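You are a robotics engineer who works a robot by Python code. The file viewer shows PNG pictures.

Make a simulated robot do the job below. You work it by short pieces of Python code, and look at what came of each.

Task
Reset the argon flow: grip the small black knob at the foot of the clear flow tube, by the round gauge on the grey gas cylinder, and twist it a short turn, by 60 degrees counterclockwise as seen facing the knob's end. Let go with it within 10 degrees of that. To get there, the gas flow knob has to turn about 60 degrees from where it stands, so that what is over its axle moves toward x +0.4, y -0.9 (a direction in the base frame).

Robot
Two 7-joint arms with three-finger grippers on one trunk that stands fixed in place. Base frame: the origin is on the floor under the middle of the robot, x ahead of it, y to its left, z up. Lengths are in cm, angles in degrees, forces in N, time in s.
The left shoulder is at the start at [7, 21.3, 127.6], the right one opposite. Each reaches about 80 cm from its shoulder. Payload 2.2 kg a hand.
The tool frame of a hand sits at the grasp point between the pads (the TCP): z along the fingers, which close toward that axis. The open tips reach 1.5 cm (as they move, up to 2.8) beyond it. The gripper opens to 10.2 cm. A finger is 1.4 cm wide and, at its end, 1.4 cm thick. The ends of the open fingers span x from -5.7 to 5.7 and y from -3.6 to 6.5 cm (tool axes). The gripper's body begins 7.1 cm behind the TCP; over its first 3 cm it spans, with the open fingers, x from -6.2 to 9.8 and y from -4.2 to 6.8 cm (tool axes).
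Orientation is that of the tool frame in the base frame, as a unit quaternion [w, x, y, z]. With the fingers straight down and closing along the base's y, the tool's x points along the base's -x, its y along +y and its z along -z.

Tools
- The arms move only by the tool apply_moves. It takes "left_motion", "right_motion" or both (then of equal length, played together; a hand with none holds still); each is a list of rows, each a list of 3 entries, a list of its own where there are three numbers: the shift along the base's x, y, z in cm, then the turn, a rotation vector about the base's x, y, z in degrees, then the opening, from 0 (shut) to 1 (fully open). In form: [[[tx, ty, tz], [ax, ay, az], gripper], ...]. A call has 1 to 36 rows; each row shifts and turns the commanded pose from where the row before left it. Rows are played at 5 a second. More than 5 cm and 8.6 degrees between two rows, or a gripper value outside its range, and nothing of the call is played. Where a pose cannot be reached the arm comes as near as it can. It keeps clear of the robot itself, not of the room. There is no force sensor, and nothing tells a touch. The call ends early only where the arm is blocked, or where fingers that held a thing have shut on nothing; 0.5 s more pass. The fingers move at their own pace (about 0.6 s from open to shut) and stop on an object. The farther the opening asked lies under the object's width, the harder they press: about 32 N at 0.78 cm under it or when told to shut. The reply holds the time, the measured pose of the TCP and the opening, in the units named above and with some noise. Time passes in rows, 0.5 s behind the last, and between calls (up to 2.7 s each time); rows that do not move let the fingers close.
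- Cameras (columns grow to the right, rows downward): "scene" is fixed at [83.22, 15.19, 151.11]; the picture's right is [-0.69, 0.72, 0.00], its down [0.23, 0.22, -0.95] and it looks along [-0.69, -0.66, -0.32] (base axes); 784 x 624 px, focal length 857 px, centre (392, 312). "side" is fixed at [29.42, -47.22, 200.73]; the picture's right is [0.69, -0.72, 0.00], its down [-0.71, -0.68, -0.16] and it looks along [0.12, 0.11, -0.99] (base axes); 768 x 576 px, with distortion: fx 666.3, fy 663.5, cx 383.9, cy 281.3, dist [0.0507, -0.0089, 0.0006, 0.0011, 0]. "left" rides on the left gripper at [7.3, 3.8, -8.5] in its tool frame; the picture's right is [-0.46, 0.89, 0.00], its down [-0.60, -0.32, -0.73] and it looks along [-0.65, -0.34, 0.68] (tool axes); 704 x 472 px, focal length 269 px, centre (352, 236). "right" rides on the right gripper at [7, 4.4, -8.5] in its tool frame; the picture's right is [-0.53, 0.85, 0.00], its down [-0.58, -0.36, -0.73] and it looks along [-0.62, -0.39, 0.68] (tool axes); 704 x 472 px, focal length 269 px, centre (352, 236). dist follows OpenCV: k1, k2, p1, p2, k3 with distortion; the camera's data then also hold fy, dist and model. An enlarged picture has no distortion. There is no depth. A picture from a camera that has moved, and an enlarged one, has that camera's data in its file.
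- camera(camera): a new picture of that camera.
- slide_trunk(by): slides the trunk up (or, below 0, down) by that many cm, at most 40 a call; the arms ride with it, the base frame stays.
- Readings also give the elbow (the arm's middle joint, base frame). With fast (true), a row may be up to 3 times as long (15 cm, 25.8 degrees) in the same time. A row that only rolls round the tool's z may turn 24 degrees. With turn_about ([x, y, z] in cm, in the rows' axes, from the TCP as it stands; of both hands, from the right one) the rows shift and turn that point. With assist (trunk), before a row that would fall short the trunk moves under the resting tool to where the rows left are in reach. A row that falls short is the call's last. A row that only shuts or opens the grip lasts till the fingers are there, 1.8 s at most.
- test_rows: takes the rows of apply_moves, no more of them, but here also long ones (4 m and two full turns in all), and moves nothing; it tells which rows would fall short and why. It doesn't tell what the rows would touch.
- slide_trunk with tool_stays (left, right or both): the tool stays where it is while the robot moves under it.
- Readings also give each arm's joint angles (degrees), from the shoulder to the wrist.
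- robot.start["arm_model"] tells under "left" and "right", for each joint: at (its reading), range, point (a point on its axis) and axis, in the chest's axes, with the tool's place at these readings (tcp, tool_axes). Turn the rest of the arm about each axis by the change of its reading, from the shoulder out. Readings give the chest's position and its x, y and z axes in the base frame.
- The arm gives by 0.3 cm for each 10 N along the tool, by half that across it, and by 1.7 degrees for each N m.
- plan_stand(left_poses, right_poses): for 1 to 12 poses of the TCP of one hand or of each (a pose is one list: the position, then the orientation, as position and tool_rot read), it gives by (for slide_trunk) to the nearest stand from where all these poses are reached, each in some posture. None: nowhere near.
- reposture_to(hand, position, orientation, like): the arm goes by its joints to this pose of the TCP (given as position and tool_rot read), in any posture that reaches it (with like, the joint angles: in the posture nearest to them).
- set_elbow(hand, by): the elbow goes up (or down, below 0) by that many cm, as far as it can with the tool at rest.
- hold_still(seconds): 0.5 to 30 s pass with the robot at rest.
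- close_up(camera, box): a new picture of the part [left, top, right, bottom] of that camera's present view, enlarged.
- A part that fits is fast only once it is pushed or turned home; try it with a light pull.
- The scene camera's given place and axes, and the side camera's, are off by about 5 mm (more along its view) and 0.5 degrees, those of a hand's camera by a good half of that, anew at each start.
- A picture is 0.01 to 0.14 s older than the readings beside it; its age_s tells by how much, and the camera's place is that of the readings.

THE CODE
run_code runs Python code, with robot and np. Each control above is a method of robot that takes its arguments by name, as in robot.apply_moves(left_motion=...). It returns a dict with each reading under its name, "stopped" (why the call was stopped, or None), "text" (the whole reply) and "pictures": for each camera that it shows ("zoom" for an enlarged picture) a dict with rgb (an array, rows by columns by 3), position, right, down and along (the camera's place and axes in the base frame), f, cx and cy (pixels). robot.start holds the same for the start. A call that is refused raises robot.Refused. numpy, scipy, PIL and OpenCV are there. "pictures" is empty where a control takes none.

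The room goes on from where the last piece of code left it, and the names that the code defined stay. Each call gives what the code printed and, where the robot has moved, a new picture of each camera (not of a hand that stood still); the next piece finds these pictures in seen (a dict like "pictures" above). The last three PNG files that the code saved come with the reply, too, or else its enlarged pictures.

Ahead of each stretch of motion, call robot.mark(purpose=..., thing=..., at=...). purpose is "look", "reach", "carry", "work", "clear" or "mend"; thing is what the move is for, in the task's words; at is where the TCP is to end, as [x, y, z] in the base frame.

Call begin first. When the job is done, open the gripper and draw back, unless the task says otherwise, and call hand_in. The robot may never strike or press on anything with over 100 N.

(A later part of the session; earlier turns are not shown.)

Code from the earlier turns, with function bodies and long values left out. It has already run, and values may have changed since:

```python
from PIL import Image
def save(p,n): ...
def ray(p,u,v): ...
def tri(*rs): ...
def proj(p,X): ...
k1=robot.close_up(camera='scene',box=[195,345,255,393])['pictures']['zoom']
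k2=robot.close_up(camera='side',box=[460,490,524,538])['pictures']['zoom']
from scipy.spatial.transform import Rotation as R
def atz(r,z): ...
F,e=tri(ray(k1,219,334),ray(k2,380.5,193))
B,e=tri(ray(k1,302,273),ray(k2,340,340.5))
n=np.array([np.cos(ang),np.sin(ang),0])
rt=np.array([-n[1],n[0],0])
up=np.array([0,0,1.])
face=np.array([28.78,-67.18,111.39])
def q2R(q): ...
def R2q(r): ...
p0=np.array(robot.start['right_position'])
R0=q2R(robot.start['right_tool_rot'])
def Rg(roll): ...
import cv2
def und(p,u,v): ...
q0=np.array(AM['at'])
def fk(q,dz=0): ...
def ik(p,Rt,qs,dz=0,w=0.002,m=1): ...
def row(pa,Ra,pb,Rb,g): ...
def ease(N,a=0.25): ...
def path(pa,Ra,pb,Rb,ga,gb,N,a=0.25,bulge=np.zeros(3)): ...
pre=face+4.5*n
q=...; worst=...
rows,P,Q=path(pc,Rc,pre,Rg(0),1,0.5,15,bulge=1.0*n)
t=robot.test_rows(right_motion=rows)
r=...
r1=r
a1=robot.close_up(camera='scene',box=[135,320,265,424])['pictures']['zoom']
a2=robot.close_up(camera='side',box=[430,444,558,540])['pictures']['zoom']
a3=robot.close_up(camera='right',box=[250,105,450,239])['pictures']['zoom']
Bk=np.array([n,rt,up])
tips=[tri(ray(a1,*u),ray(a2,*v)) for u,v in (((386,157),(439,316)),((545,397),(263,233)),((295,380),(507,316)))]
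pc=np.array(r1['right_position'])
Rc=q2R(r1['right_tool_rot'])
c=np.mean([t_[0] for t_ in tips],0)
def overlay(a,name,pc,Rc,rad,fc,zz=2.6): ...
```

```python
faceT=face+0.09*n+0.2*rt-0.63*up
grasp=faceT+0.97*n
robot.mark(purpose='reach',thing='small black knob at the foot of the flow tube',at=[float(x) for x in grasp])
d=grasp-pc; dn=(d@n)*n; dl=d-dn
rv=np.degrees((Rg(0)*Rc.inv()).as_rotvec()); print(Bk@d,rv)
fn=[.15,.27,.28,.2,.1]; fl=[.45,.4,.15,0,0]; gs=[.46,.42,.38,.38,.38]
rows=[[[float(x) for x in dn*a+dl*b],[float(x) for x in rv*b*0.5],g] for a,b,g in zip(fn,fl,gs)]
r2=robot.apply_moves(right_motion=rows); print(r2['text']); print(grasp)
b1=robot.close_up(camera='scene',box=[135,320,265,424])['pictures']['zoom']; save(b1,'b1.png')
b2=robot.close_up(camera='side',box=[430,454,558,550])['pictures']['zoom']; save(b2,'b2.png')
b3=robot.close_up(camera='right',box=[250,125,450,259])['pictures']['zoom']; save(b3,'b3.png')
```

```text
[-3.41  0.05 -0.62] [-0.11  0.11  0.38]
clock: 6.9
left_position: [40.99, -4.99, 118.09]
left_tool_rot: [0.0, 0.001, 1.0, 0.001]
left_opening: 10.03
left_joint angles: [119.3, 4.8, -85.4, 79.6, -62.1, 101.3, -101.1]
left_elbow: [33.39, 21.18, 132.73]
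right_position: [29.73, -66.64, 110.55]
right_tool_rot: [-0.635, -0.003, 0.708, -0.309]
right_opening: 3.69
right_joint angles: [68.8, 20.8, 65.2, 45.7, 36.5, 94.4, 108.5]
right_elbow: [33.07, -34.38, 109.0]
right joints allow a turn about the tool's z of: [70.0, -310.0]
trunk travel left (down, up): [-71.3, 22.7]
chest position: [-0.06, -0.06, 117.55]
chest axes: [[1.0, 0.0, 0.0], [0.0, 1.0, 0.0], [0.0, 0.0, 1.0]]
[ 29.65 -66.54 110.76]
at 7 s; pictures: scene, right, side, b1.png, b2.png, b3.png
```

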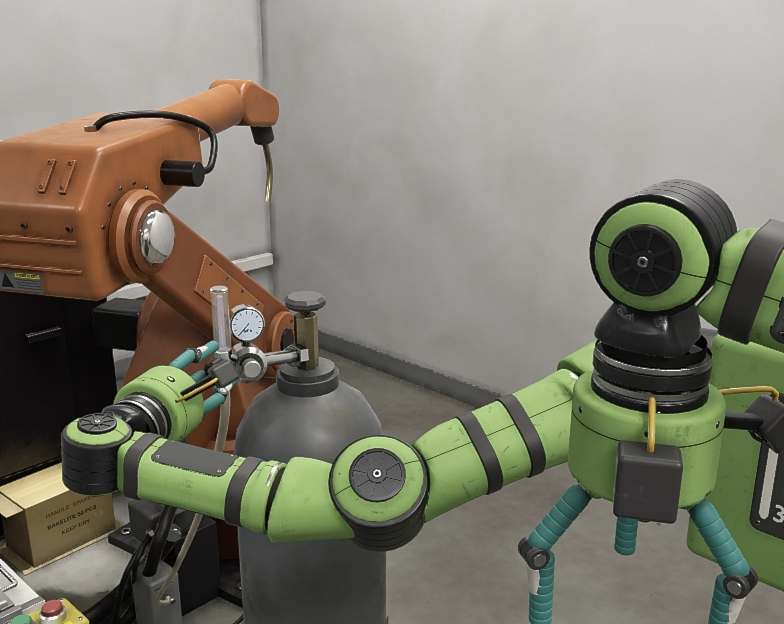

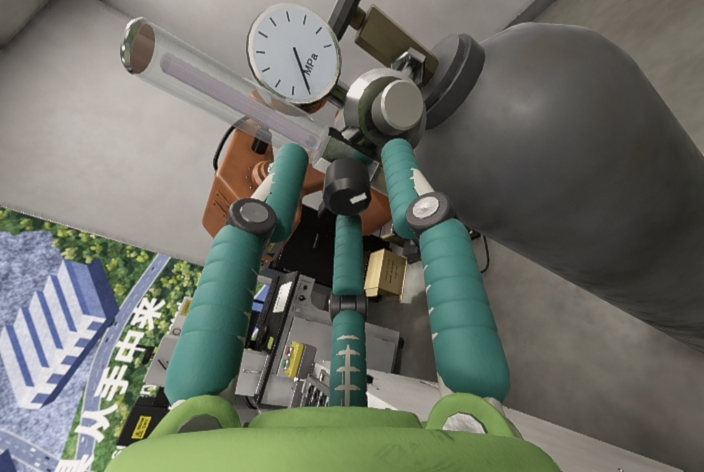

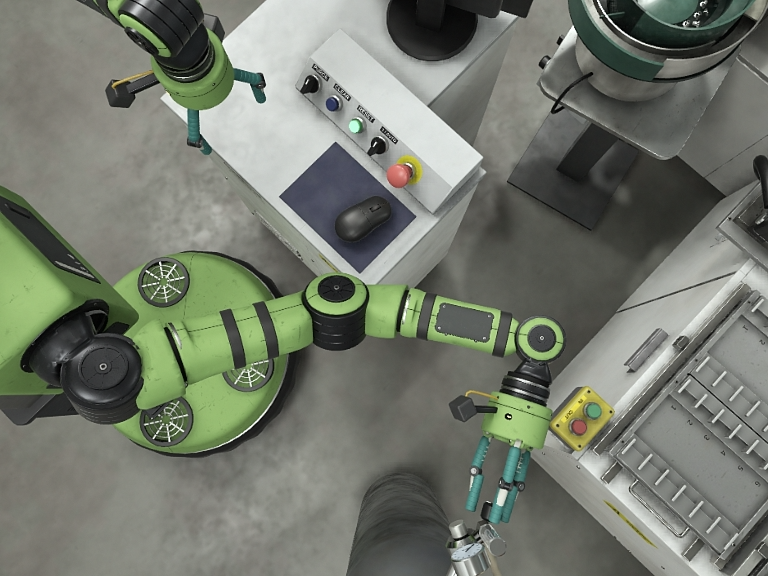

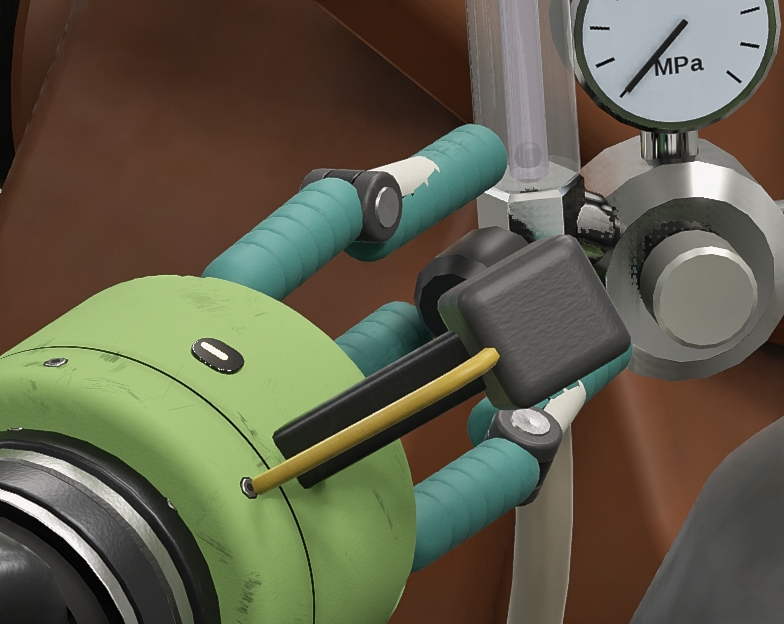

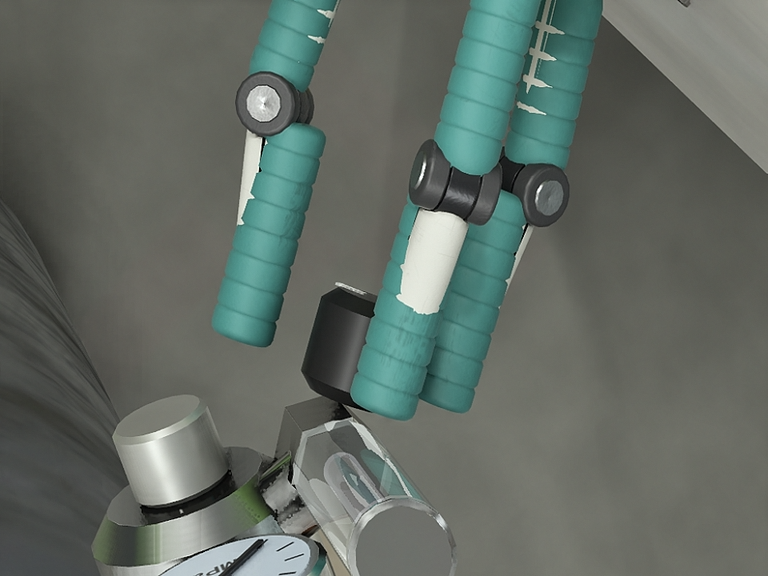

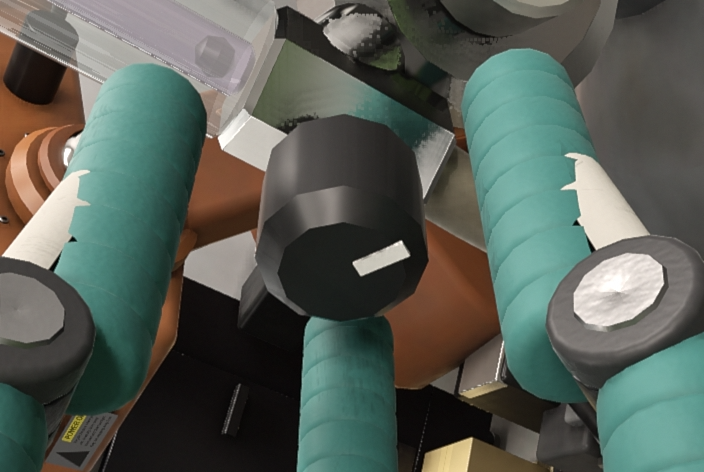

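```python
tt,e=tri(ray(b1,475,157),ray(b2,383,412)); print('top tip rel face',Bk@(tt-face),e)
rad=3.27-(4.91-3.69)/2
print('centre from top tip',Bk@(tt-face)-np.array([0,-0.23*rad/3.26,rad]))
def onplane(r_,P0,nn=n): o,d=r_; return o+d*((P0-o)@nn)/(d@nn)
pc2=np.array(r2['right_position']); Rc2=q2R(r2['right_tool_rot'])
tipplane=pc2-2.7*n
T=[onplane(ray(b3,*u),tipplane) for u in ((153,113),(516,98),(347,347))]
print([Bk@(t_-pc2) for t_ in T],'centroid',Bk@(np.mean(T,0)-pc2))
print('knob face',Bk@(onplane(ray(b3,342,271),faceT)-pc2),'ring w',np.linalg.norm(onplane(ray(b3,256,255),faceT-.31*n)-onplane(ray(b3,429,250),faceT-.31*n)))
def markang(p,i,o,P0):
    v=onplane(ray(p,*o),P0)-onplane(ray(p,*i),P0); return np.degrees(np.arctan2(v@up,v@rt))
print('mark angle: scene',markang(k1,(220,361),(281,402),face),'hand',markang(a3,(389,215),(431,196),faceT),markang(b3,(356,269),(406,248),faceT))
```

```text
top tip rel face [-1.82 -0.32  2.61] [0.15, 0.15]
centre from top tip [-1.82 -0.13 -0.05]
[array([-2.7 , -0.09,  3.16]), array([-2.7 ,  2.59, -0.73]), array([-2.7 , -2.41, -1.22])] centroid [-2.7   0.03  0.4 ]
knob face [-1.    0.15  0.4 ] ring w 2.252977596146398
mark angle: scene -28.574037757446302 hand -30.423687746134494 -29.636930973443892
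at 7 s; pictures: none, as the robot has not moved
```

```python
robot.mark(purpose='work',thing='small black knob at the foot of the flow tube',at=[float(x) for x in grasp])
rows=[[[float(x) for x in 0.11*rt+0.03*up],[0,0,0],0.27],[[0,0,0],[0,0,0],0.14]]
r3=robot.apply_moves(right_motion=rows); print(r3['text'])
c2=robot.close_up(camera='side',box=[430,454,558,550])['pictures']['zoom']; save(c2,'c2.png')
c3=robot.close_up(camera='right',box=[250,125,450,259])['pictures']['zoom']; save(c3,'c3.png')
```

```text
clock: 7.9
left_position: [41.04, -5.02, 117.99]
left_tool_rot: [0.0, 0.001, 1.0, 0.001]
left_opening: 10.03
left_joint angles: [119.3, 4.8, -85.4, 79.6, -62.1, 101.3, -101.1]
left_elbow: [33.39, 21.18, 132.73]
right_position: [29.73, -66.56, 110.7]
right_tool_rot: [-0.635, -0.003, 0.708, -0.309]
right_opening: 1.98
right_joint angles: [68.7, 20.4, 65.2, 46.5, 36.5, 94.0, 108.2]
right_elbow: [32.93, -34.18, 108.54]
right joints allow a turn about the tool's z of: [70.0, -310.0]
trunk travel left (down, up): [-71.3, 22.7]
chest position: [-0.04, -0.13, 117.6]
chest axes: [[1.0, 0.0, -0.0001], [0.0, 1.0, 0.0006], [0.0001, -0.0006, 1.0]]
at 8 s; pictures: scene, right, side, c2.png, c3.png
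```

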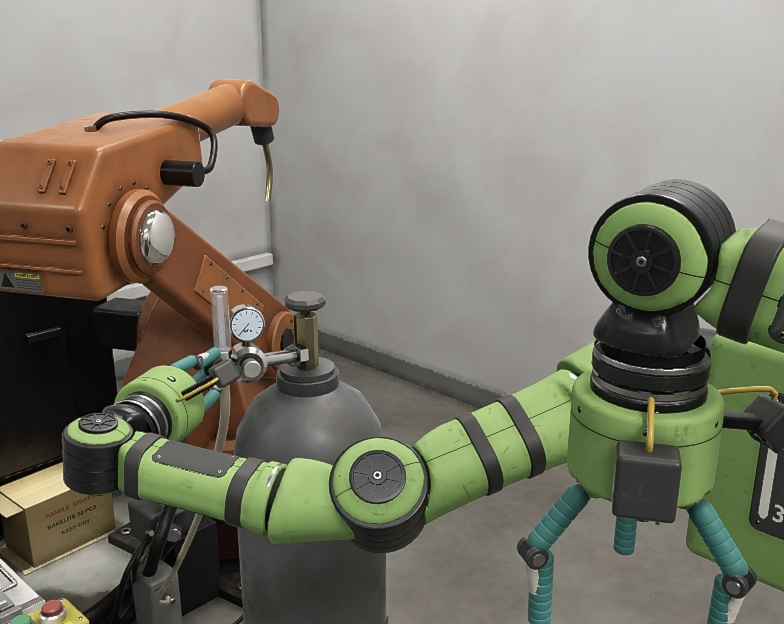

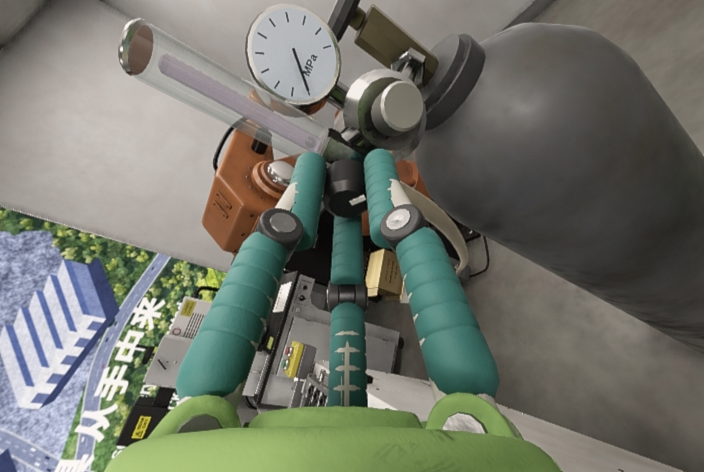

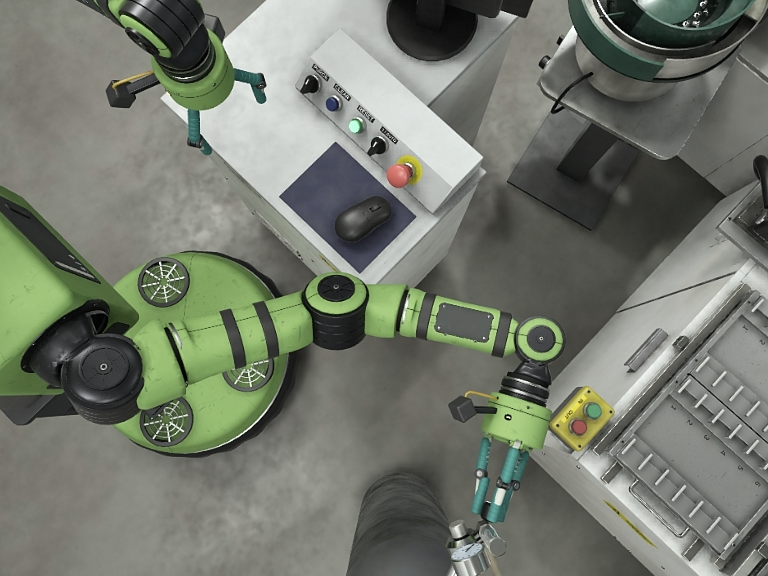

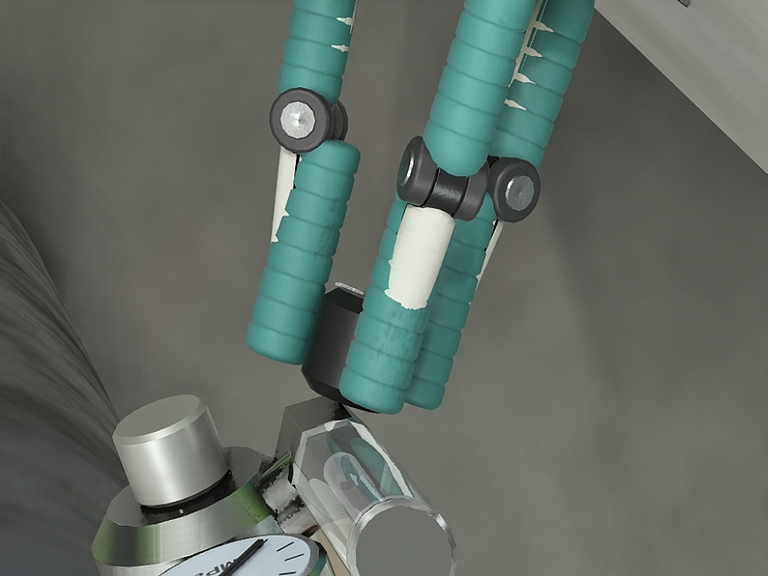

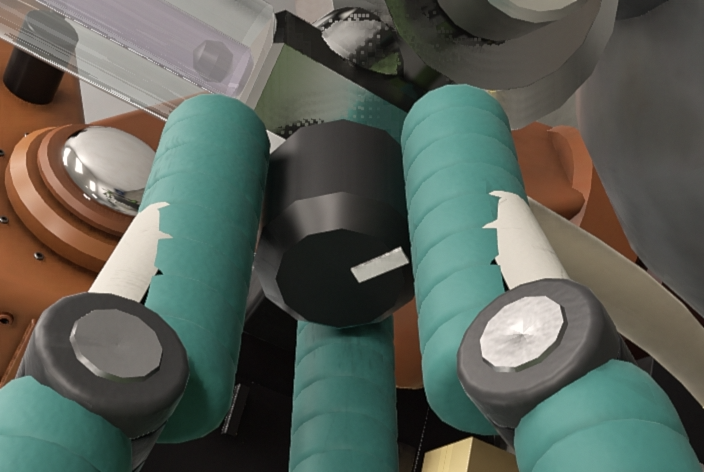

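```python
print('top moves toward',np.cross(n,up))
ax=-q2R(r3['right_tool_rot']).apply([0,0,1]); ax=(ax+n)/np.linalg.norm(ax+n)
steps=[3,6.5,8.2,8.2,8.2,8.2,8.2,6.5,3]; print(sum(steps))
rows=[[[0,0,0],[float(x) for x in ax*s],0.14] for s in steps]
t=robot.test_rows(right_motion=rows); print(t['text']); assert 'every row is in reach' in t['text']
robot.mark(purpose='work',thing='small black knob at the foot of the flow tube',at=[float(x) for x in r3['right_position']])
r4=robot.apply_moves(right_motion=rows); print(r4['text'])
print('hand turned',Bk@np.degrees((q2R(r4['right_tool_rot'])*q2R(r3['right_tool_rot']).inv()).as_rotvec()))
d1=robot.close_up(camera='scene',box=[155,300,285,404])['pictures']['zoom']; save(d1,'d1.png')
d2=robot.close_up(camera='side',box=[430,454,558,550])['pictures']['zoom']; save(d2,'d2.png')
d3=robot.close_up(camera='right',box=[250,125,450,259])['pictures']['zoom']; save(d3,'d3.png')
```

```text
top moves toward [ 0.44 -0.9   0.  ]
60.0
every row is in reach
clock: 10.2
left_position: [41.04, -5.06, 117.99]
left_tool_rot: [0.0, 0.001, 1.0, 0.001]
left_opening: 10.03
left_joint angles: [119.3, 4.7, -85.3, 79.5, -62.1, 101.4, -101.1]
left_elbow: [33.39, 21.18, 132.73]
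right_position: [29.74, -66.58, 110.67]
right_tool_rot: [0.706, 0.353, -0.612, -0.05]
right_opening: 1.98
right_joint angles: [73.4, 18.9, 75.5, 46.3, 24.8, 91.5, 52.9]
right_elbow: [33.9, -33.48, 110.33]
right joints allow a turn about the tool's z of: [130.0, -250.0]
trunk travel left (down, up): [-71.3, 22.7]
chest position: [-0.04, -0.16, 117.57]
chest axes: [[1.0, 0.0, -0.0001], [0.0, 1.0, 0.0009], [0.0001, -0.0009, 1.0]]
hand turned [59.73  0.5  -0.22]
at 10 s; pictures: scene, right, side, d1.png, d2.png, d3.png
```

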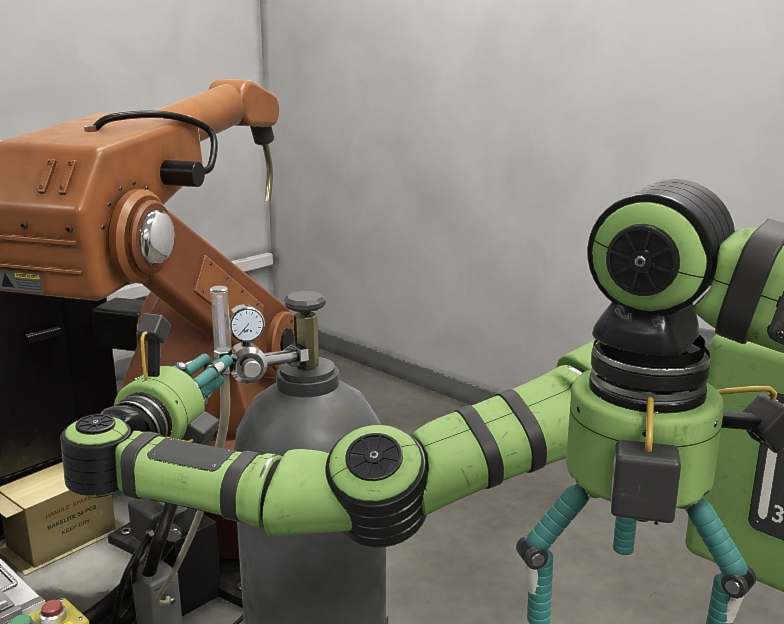

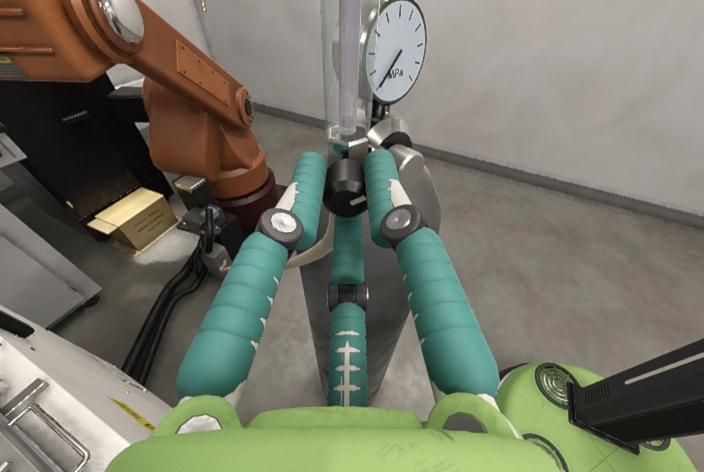

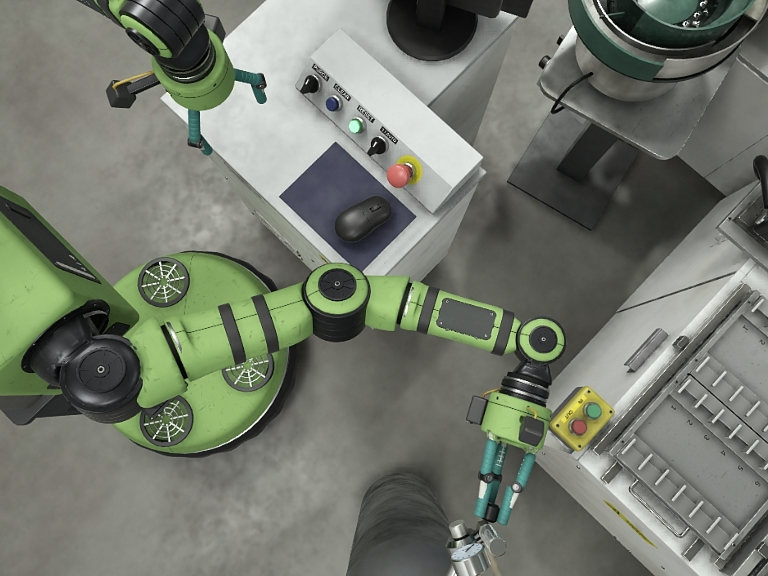

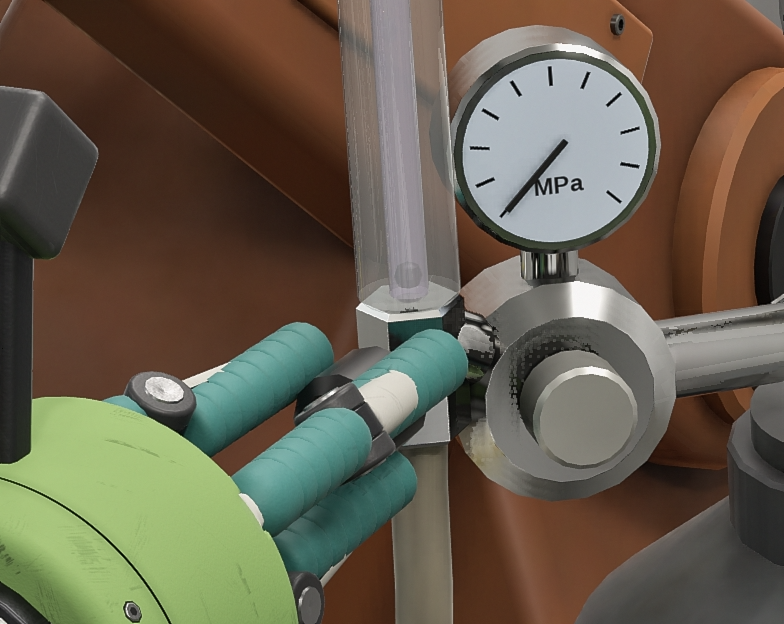

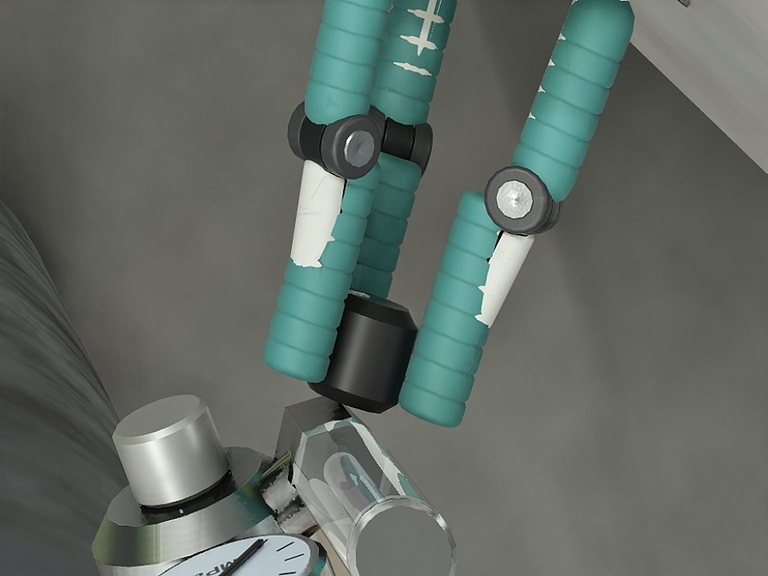

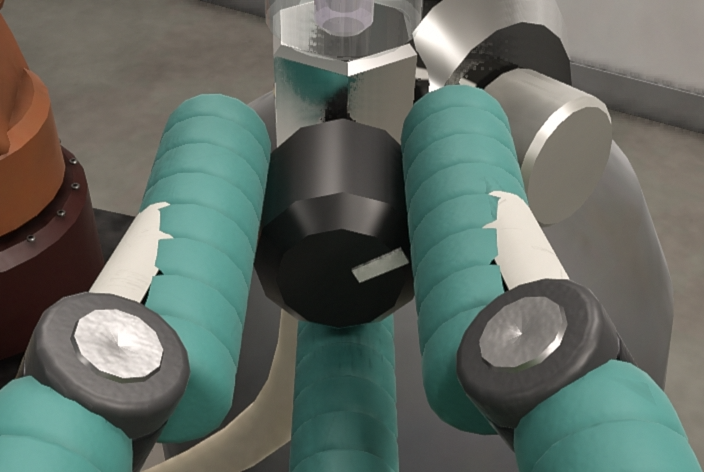

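```python
print('mark now',markang(d3,(355,276),(405,255),faceT))
steps=[(0,0,0,.45),(1.0,0,0,.55),(2.0,0,0,.7),(1.8,0.8,0.8,.85),(1.2,1.6,1.4,1),(0.5,1.1,0.8,1)]
rows=[[[float(x) for x in a*n+b*rt+c*up],[0,0,0],g] for a,b,c,g in steps]
end=np.array(r4['right_position'])+np.sum([r_[0] for r_ in rows],0)
print(ik(end,q2R(r4['right_tool_rot']),np.array(r4['right_joint angles']),-10))
t=robot.test_rows(right_motion=rows); print(t['text']); assert 'every row is in reach' in t['text']
robot.mark(purpose='clear',thing='small black knob at the foot of the flow tube',at=[float(x) for x in end])
r5=robot.apply_moves(right_motion=rows); print(r5['text'])
e1=robot.close_up(camera='scene',box=[185,275,325,405])['pictures']['zoom']; save(e1,'e1.png')
e2=robot.close_up(camera='side',box=[460,490,524,538])['pictures']['zoom']; save(e2,'e2.png')
h=robot.camera(camera='right')['pictures']['right']; u,v=proj(h,faceT)
e3=robot.close_up(camera='right',box=[int(u-60),int(v-45),int(u+60),int(v+35)])['pictures']['zoom']; save(e3,'e3.png')
```

```text
mark now 30.421295387877787
(array([77.02, 10.93, 72.48, 47.94, 21.97, 98.3 , 50.16]), np.float64(8.807791744616272e-05), np.float64(4.558895145956273e-05))
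every row is in reach
clock: 12.2
left_position: [41.02, -4.98, 118.0]
left_tool_rot: [0.0, 0.001, 1.0, 0.001]
left_opening: 10.03
left_joint angles: [119.3, 4.7, -85.3, 79.5, -62.1, 101.4, -101.1]
left_elbow: [33.39, 21.18, 132.73]
right_position: [34.15, -60.73, 113.97]
right_tool_rot: [0.706, 0.354, -0.611, -0.051]
right_opening: 10.03
right_joint angles: [77.0, 10.9, 71.7, 48.6, 22.4, 97.8, 49.2]
right_elbow: [35.85, -29.78, 111.76]
right joints allow a turn about the tool's z of: [130.0, -250.0]
trunk travel left (down, up): [-71.3, 22.7]
chest position: [-0.05, -0.08, 117.57]
chest axes: [[1.0, 0.0, 0.0], [0.0, 1.0, 0.0002], [0.0, -0.0002, 1.0]]
at 12 s; pictures: scene, right, side, e1.png, e2.png, e3.png
```

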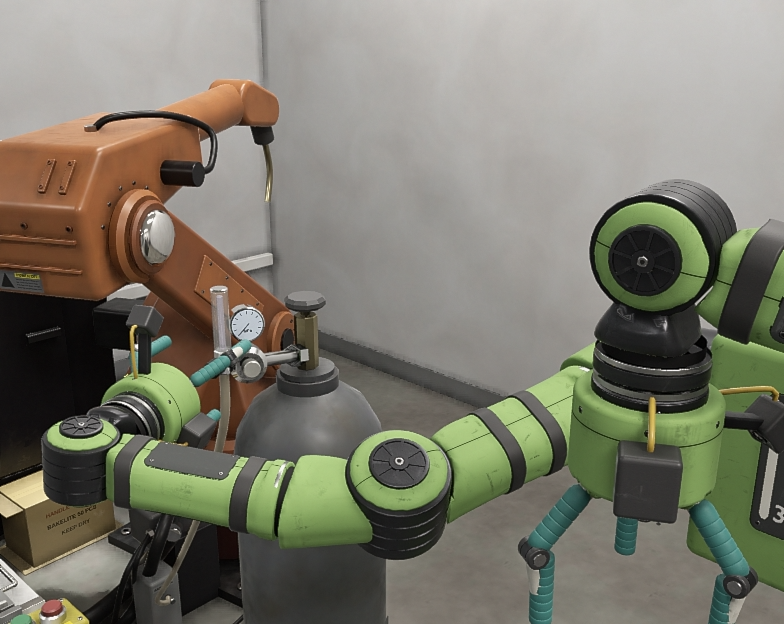

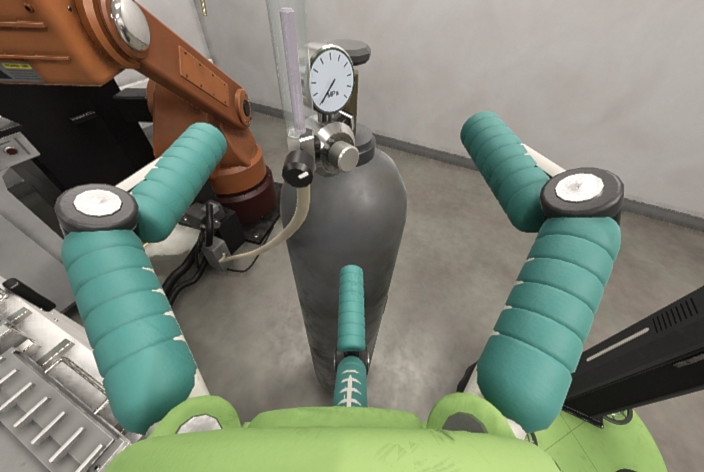

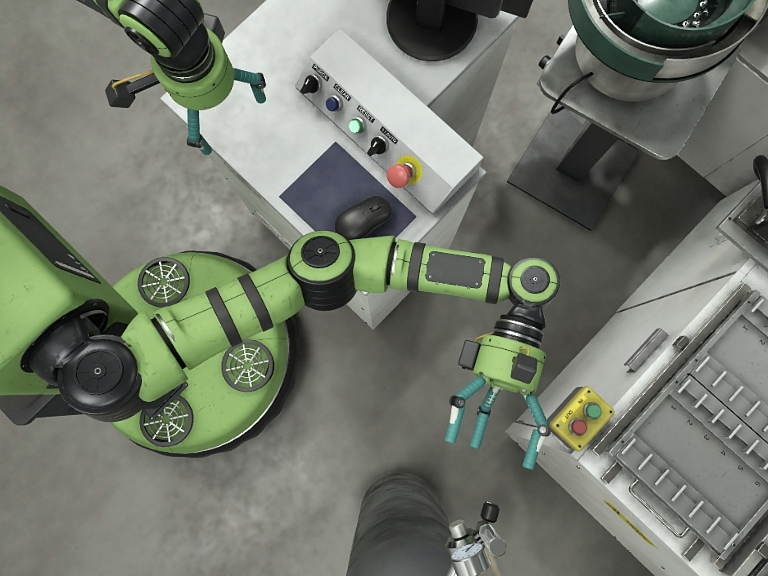

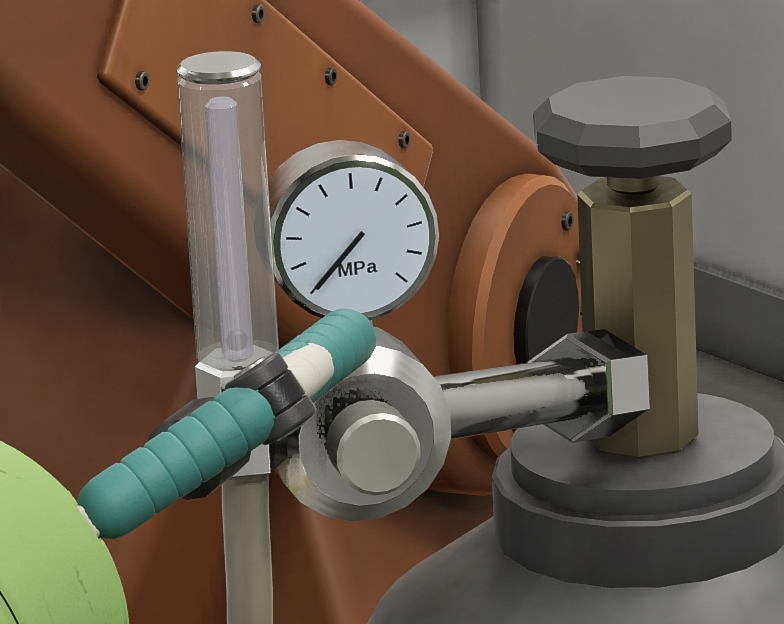

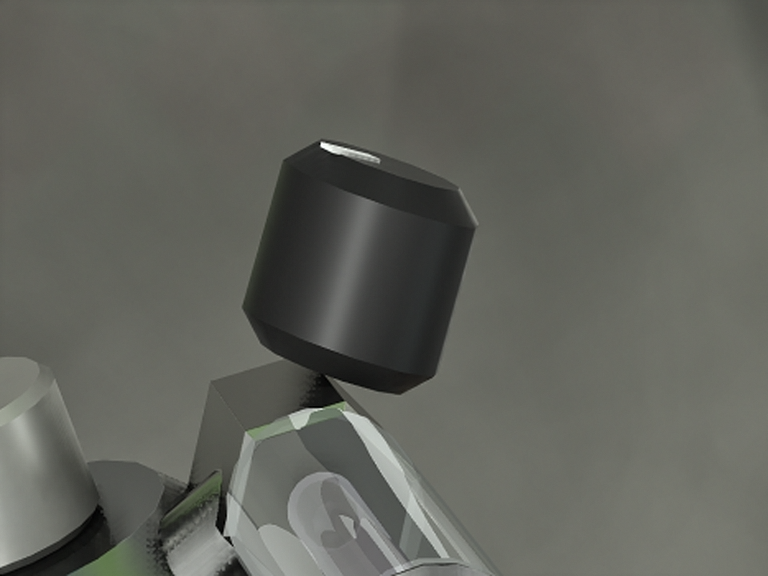

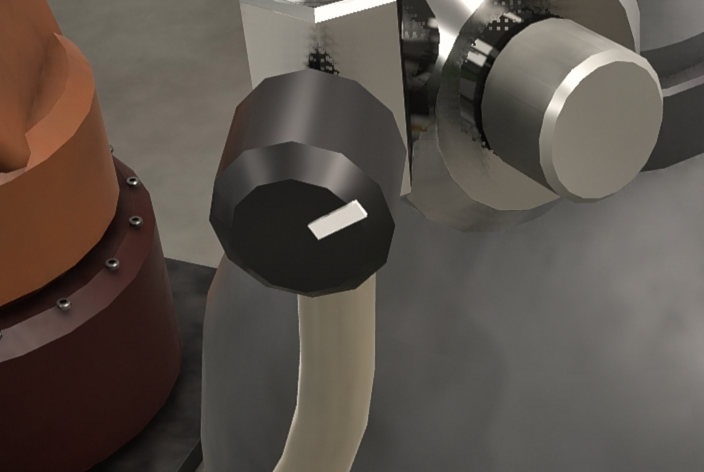

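```python
m=markang(e3,(314,232),(362,208),faceT); print(m,'turned',m+29.5)
```

```text
30.641173639324634 turned 60.141173639324634
at 12 s; pictures: none, as the robot has not moved
```

Request:
hand_in()

```text
Handed in.
```

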